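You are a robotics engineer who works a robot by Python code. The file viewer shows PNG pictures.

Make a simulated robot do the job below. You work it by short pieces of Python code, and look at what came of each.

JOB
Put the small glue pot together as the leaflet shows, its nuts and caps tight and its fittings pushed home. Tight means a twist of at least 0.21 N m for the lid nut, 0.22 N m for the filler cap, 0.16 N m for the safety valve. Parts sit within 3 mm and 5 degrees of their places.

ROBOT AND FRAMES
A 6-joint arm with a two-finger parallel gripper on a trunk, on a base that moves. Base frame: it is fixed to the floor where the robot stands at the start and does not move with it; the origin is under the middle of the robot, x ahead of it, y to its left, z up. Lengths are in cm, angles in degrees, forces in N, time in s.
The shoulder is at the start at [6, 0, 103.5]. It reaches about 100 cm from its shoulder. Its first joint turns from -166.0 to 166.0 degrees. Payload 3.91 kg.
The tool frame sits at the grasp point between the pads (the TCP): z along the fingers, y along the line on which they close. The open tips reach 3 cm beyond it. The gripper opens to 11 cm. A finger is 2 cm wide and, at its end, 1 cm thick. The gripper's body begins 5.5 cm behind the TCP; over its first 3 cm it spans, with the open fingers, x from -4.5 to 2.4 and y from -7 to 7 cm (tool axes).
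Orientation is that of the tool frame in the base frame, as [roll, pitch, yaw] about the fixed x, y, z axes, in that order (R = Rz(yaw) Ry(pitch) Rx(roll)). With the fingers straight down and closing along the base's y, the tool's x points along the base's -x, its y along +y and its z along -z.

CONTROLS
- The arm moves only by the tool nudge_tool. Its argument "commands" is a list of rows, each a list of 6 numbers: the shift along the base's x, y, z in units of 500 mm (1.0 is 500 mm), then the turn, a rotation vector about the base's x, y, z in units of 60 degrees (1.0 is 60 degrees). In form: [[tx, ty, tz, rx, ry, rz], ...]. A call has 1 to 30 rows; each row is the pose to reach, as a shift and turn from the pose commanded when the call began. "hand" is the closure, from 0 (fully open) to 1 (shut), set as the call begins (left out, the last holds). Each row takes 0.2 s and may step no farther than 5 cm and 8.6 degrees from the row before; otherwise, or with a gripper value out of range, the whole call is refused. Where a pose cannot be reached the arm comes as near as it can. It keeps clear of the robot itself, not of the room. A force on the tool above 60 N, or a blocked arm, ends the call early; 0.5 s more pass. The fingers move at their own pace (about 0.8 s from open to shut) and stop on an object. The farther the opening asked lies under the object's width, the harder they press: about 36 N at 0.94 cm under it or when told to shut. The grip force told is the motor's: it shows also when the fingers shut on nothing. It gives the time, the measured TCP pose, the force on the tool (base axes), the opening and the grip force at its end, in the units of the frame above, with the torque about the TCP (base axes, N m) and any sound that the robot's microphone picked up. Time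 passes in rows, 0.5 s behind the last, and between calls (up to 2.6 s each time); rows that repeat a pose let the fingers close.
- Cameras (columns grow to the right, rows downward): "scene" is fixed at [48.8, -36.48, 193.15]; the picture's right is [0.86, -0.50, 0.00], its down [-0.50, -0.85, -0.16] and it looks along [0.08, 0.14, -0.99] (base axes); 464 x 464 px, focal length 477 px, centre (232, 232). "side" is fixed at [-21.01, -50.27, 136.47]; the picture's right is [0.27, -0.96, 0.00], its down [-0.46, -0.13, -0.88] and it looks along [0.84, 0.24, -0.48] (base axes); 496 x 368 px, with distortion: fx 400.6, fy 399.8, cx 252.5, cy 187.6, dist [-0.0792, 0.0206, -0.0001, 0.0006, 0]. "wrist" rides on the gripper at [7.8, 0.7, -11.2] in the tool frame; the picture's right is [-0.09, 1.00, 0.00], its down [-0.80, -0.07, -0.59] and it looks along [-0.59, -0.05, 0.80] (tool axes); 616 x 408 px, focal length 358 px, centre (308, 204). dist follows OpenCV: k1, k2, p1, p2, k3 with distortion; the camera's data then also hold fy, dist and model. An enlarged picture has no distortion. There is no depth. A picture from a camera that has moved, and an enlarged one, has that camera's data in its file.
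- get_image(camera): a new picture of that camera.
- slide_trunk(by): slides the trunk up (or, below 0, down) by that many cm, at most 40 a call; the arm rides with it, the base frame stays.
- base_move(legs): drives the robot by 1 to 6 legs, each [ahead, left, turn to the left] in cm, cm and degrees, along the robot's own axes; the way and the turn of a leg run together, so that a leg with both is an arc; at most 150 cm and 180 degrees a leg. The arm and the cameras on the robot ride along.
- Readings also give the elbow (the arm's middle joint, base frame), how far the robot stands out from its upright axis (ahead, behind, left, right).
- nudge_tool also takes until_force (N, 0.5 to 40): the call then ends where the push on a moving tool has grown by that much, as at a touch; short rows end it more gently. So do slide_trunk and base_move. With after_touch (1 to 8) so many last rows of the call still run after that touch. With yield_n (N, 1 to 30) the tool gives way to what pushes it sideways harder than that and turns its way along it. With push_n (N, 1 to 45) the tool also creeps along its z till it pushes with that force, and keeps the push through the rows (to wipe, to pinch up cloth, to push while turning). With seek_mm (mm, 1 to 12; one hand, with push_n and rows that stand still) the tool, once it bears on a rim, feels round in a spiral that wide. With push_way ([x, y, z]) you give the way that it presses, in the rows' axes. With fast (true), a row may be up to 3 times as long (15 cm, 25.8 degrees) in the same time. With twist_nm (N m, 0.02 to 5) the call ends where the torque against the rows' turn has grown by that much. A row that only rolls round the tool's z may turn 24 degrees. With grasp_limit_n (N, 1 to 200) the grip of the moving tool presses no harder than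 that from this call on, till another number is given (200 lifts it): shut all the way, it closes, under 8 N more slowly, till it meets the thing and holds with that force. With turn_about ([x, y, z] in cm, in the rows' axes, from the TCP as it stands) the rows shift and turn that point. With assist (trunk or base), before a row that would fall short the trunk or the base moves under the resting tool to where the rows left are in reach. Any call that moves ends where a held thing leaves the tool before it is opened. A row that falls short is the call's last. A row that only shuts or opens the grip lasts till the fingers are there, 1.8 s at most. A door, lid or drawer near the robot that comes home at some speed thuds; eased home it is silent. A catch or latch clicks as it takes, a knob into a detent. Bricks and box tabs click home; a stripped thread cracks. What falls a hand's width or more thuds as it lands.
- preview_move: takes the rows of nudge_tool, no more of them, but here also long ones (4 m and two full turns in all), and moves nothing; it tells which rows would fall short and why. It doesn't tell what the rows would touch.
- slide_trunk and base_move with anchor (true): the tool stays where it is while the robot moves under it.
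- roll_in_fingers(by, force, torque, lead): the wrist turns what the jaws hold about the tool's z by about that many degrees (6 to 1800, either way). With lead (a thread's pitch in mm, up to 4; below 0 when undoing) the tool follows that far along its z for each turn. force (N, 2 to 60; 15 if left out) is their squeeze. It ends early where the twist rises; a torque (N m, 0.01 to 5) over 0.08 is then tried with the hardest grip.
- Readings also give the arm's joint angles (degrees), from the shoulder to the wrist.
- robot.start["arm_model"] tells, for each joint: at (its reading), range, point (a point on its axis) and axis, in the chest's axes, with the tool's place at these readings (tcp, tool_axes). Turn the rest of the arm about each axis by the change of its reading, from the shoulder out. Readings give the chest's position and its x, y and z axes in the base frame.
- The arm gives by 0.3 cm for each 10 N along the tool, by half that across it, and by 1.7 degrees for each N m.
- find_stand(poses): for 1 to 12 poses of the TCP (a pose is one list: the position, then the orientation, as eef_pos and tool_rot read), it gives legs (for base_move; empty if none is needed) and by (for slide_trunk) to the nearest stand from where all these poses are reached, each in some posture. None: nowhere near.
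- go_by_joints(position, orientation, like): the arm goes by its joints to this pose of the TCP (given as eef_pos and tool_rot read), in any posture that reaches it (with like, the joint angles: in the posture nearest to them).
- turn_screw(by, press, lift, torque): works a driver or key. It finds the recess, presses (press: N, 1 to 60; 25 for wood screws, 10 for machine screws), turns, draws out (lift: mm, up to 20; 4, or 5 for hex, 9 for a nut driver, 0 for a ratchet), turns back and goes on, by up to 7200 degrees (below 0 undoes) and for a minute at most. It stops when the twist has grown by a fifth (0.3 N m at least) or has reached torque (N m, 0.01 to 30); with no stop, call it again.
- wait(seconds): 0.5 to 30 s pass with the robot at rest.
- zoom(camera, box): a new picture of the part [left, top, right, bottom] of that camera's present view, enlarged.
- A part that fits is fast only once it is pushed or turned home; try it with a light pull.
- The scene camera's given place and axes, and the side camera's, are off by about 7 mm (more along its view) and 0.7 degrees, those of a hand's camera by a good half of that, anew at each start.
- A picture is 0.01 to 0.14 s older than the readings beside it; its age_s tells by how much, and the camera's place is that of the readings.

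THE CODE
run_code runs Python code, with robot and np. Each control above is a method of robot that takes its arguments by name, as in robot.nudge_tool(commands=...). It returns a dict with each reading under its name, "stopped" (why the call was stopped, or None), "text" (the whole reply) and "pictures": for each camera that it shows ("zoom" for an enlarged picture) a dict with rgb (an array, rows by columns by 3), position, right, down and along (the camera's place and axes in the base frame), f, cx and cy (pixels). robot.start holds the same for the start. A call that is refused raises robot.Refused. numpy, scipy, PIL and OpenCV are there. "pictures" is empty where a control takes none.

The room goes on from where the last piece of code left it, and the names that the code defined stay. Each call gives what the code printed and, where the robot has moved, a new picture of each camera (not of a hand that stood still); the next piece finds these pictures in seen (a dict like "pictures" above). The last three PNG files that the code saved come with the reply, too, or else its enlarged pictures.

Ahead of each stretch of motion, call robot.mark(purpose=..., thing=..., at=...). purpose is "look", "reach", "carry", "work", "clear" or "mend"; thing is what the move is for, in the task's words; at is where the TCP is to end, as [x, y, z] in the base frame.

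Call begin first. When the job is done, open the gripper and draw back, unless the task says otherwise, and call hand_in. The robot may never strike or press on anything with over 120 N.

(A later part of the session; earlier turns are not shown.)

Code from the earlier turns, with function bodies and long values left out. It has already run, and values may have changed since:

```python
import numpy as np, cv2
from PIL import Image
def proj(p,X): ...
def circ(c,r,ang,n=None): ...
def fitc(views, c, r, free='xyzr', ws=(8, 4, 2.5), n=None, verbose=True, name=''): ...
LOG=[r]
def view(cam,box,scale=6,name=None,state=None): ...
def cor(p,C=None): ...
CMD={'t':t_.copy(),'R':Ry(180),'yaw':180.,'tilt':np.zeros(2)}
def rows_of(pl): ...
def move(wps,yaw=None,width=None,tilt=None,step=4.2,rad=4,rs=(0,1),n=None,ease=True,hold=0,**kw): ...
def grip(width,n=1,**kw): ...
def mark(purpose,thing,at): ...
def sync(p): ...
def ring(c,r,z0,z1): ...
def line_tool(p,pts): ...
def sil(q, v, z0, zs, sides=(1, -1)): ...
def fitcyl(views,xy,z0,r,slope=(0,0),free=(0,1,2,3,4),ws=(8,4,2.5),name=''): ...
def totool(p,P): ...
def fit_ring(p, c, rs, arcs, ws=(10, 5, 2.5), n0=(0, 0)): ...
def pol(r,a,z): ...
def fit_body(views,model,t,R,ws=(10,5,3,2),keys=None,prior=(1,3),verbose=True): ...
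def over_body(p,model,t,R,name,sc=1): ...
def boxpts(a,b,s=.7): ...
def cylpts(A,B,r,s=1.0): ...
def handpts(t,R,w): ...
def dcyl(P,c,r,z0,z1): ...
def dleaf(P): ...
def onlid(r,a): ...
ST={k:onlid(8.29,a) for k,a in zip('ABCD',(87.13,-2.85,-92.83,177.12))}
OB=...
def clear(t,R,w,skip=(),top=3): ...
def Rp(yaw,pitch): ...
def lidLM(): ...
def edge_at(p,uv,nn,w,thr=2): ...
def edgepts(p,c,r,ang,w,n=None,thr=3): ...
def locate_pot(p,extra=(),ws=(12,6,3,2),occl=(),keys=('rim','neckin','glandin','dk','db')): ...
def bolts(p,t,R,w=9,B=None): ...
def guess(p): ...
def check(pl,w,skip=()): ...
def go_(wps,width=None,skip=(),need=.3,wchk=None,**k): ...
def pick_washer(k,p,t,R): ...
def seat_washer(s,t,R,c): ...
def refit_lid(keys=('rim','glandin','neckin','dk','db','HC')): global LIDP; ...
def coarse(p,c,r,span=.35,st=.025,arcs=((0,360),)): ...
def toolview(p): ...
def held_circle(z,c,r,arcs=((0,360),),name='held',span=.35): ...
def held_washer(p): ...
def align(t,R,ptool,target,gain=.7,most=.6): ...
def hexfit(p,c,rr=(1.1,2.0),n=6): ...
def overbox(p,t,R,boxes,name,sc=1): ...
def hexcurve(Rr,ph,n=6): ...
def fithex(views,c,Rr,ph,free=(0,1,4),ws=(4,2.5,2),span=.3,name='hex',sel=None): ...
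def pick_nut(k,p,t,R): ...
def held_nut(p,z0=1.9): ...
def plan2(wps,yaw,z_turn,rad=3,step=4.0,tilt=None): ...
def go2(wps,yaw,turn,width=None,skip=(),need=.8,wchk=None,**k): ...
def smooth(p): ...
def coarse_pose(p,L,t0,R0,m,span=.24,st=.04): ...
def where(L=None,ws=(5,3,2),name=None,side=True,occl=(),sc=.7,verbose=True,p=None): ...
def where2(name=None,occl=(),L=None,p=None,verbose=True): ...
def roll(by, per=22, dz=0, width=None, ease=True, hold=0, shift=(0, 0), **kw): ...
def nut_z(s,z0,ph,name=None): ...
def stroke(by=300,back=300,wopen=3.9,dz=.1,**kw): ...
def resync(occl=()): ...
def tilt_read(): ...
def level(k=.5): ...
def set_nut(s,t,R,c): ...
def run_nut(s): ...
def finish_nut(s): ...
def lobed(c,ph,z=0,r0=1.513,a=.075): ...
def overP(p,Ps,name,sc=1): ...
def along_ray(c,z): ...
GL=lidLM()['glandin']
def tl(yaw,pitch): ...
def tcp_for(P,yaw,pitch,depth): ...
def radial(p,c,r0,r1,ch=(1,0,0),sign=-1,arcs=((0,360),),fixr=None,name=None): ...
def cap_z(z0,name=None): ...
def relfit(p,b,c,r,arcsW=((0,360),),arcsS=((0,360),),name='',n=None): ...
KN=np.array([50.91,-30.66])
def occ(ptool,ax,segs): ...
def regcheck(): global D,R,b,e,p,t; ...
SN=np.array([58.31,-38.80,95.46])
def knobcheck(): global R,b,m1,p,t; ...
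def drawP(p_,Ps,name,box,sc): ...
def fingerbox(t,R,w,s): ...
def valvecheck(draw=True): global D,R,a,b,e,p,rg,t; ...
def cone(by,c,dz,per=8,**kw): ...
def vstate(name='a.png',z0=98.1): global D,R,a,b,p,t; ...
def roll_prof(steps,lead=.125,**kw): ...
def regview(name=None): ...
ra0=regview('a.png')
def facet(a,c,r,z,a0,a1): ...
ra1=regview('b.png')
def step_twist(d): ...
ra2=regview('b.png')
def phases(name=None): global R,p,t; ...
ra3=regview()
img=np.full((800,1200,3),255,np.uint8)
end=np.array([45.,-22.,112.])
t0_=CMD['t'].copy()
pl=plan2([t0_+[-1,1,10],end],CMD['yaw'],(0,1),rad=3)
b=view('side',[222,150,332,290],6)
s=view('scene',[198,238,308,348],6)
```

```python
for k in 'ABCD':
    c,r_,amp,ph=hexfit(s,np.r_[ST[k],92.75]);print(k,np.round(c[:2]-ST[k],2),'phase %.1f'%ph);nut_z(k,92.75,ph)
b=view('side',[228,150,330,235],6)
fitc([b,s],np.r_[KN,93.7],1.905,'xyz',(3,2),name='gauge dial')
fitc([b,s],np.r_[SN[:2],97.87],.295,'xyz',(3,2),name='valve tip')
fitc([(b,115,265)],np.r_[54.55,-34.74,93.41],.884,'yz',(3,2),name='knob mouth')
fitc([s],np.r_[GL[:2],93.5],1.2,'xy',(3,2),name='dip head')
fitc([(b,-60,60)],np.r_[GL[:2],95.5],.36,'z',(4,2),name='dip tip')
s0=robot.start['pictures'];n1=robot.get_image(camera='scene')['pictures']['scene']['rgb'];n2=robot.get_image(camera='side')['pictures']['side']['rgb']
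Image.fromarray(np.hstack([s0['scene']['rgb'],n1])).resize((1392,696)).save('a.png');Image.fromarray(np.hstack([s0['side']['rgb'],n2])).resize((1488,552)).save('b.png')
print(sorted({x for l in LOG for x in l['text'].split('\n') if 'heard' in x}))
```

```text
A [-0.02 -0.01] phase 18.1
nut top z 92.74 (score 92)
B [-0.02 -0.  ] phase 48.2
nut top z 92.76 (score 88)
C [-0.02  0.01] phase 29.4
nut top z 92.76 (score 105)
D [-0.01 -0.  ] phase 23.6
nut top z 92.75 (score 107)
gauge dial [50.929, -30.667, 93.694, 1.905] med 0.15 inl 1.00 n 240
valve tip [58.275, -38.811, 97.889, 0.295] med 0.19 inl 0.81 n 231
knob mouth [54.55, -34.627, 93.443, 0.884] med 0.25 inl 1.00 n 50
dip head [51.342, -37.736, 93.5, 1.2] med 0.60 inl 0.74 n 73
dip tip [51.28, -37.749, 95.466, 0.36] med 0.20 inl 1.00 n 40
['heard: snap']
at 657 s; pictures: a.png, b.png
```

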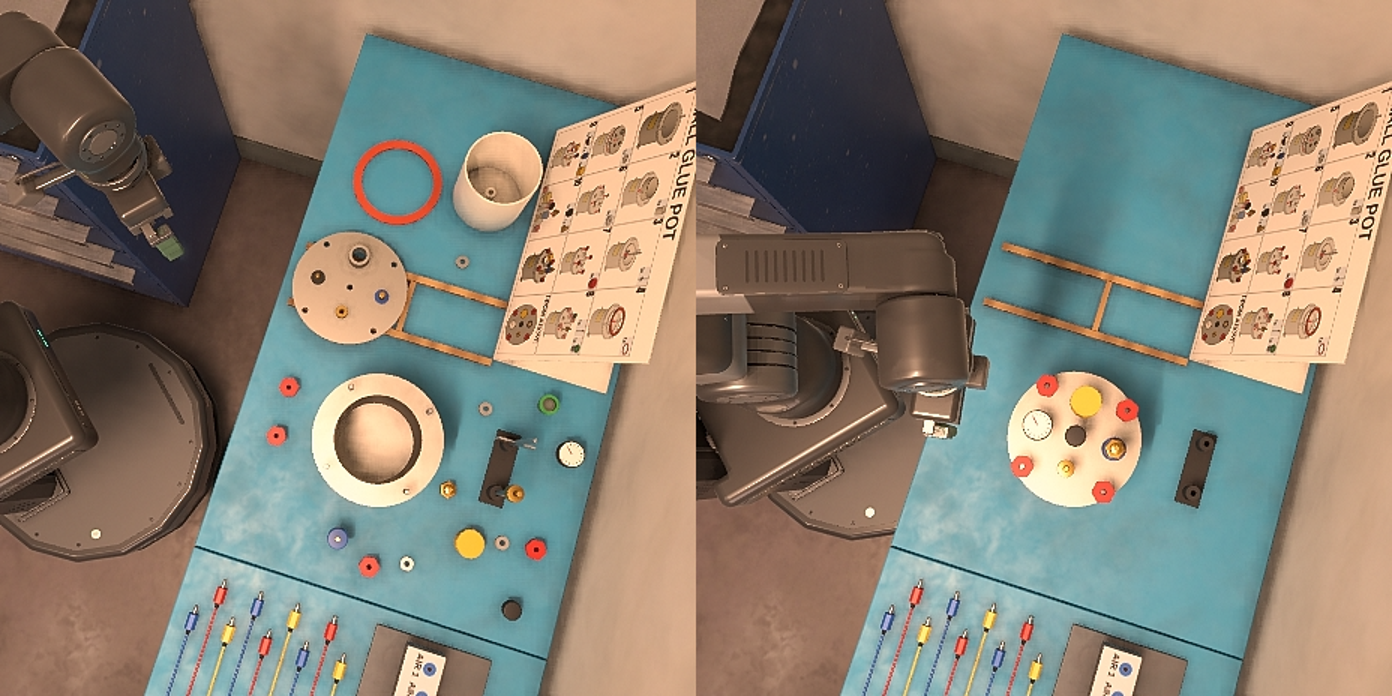

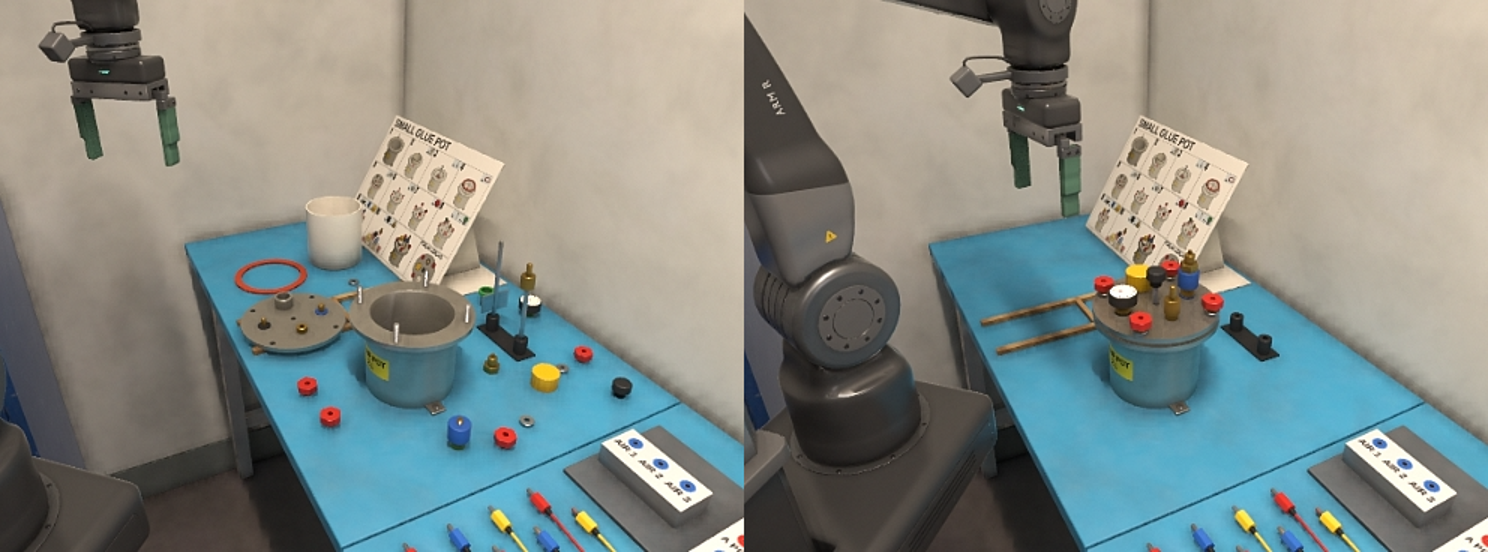

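Request:
hand_in()

```text
Handed in.
```

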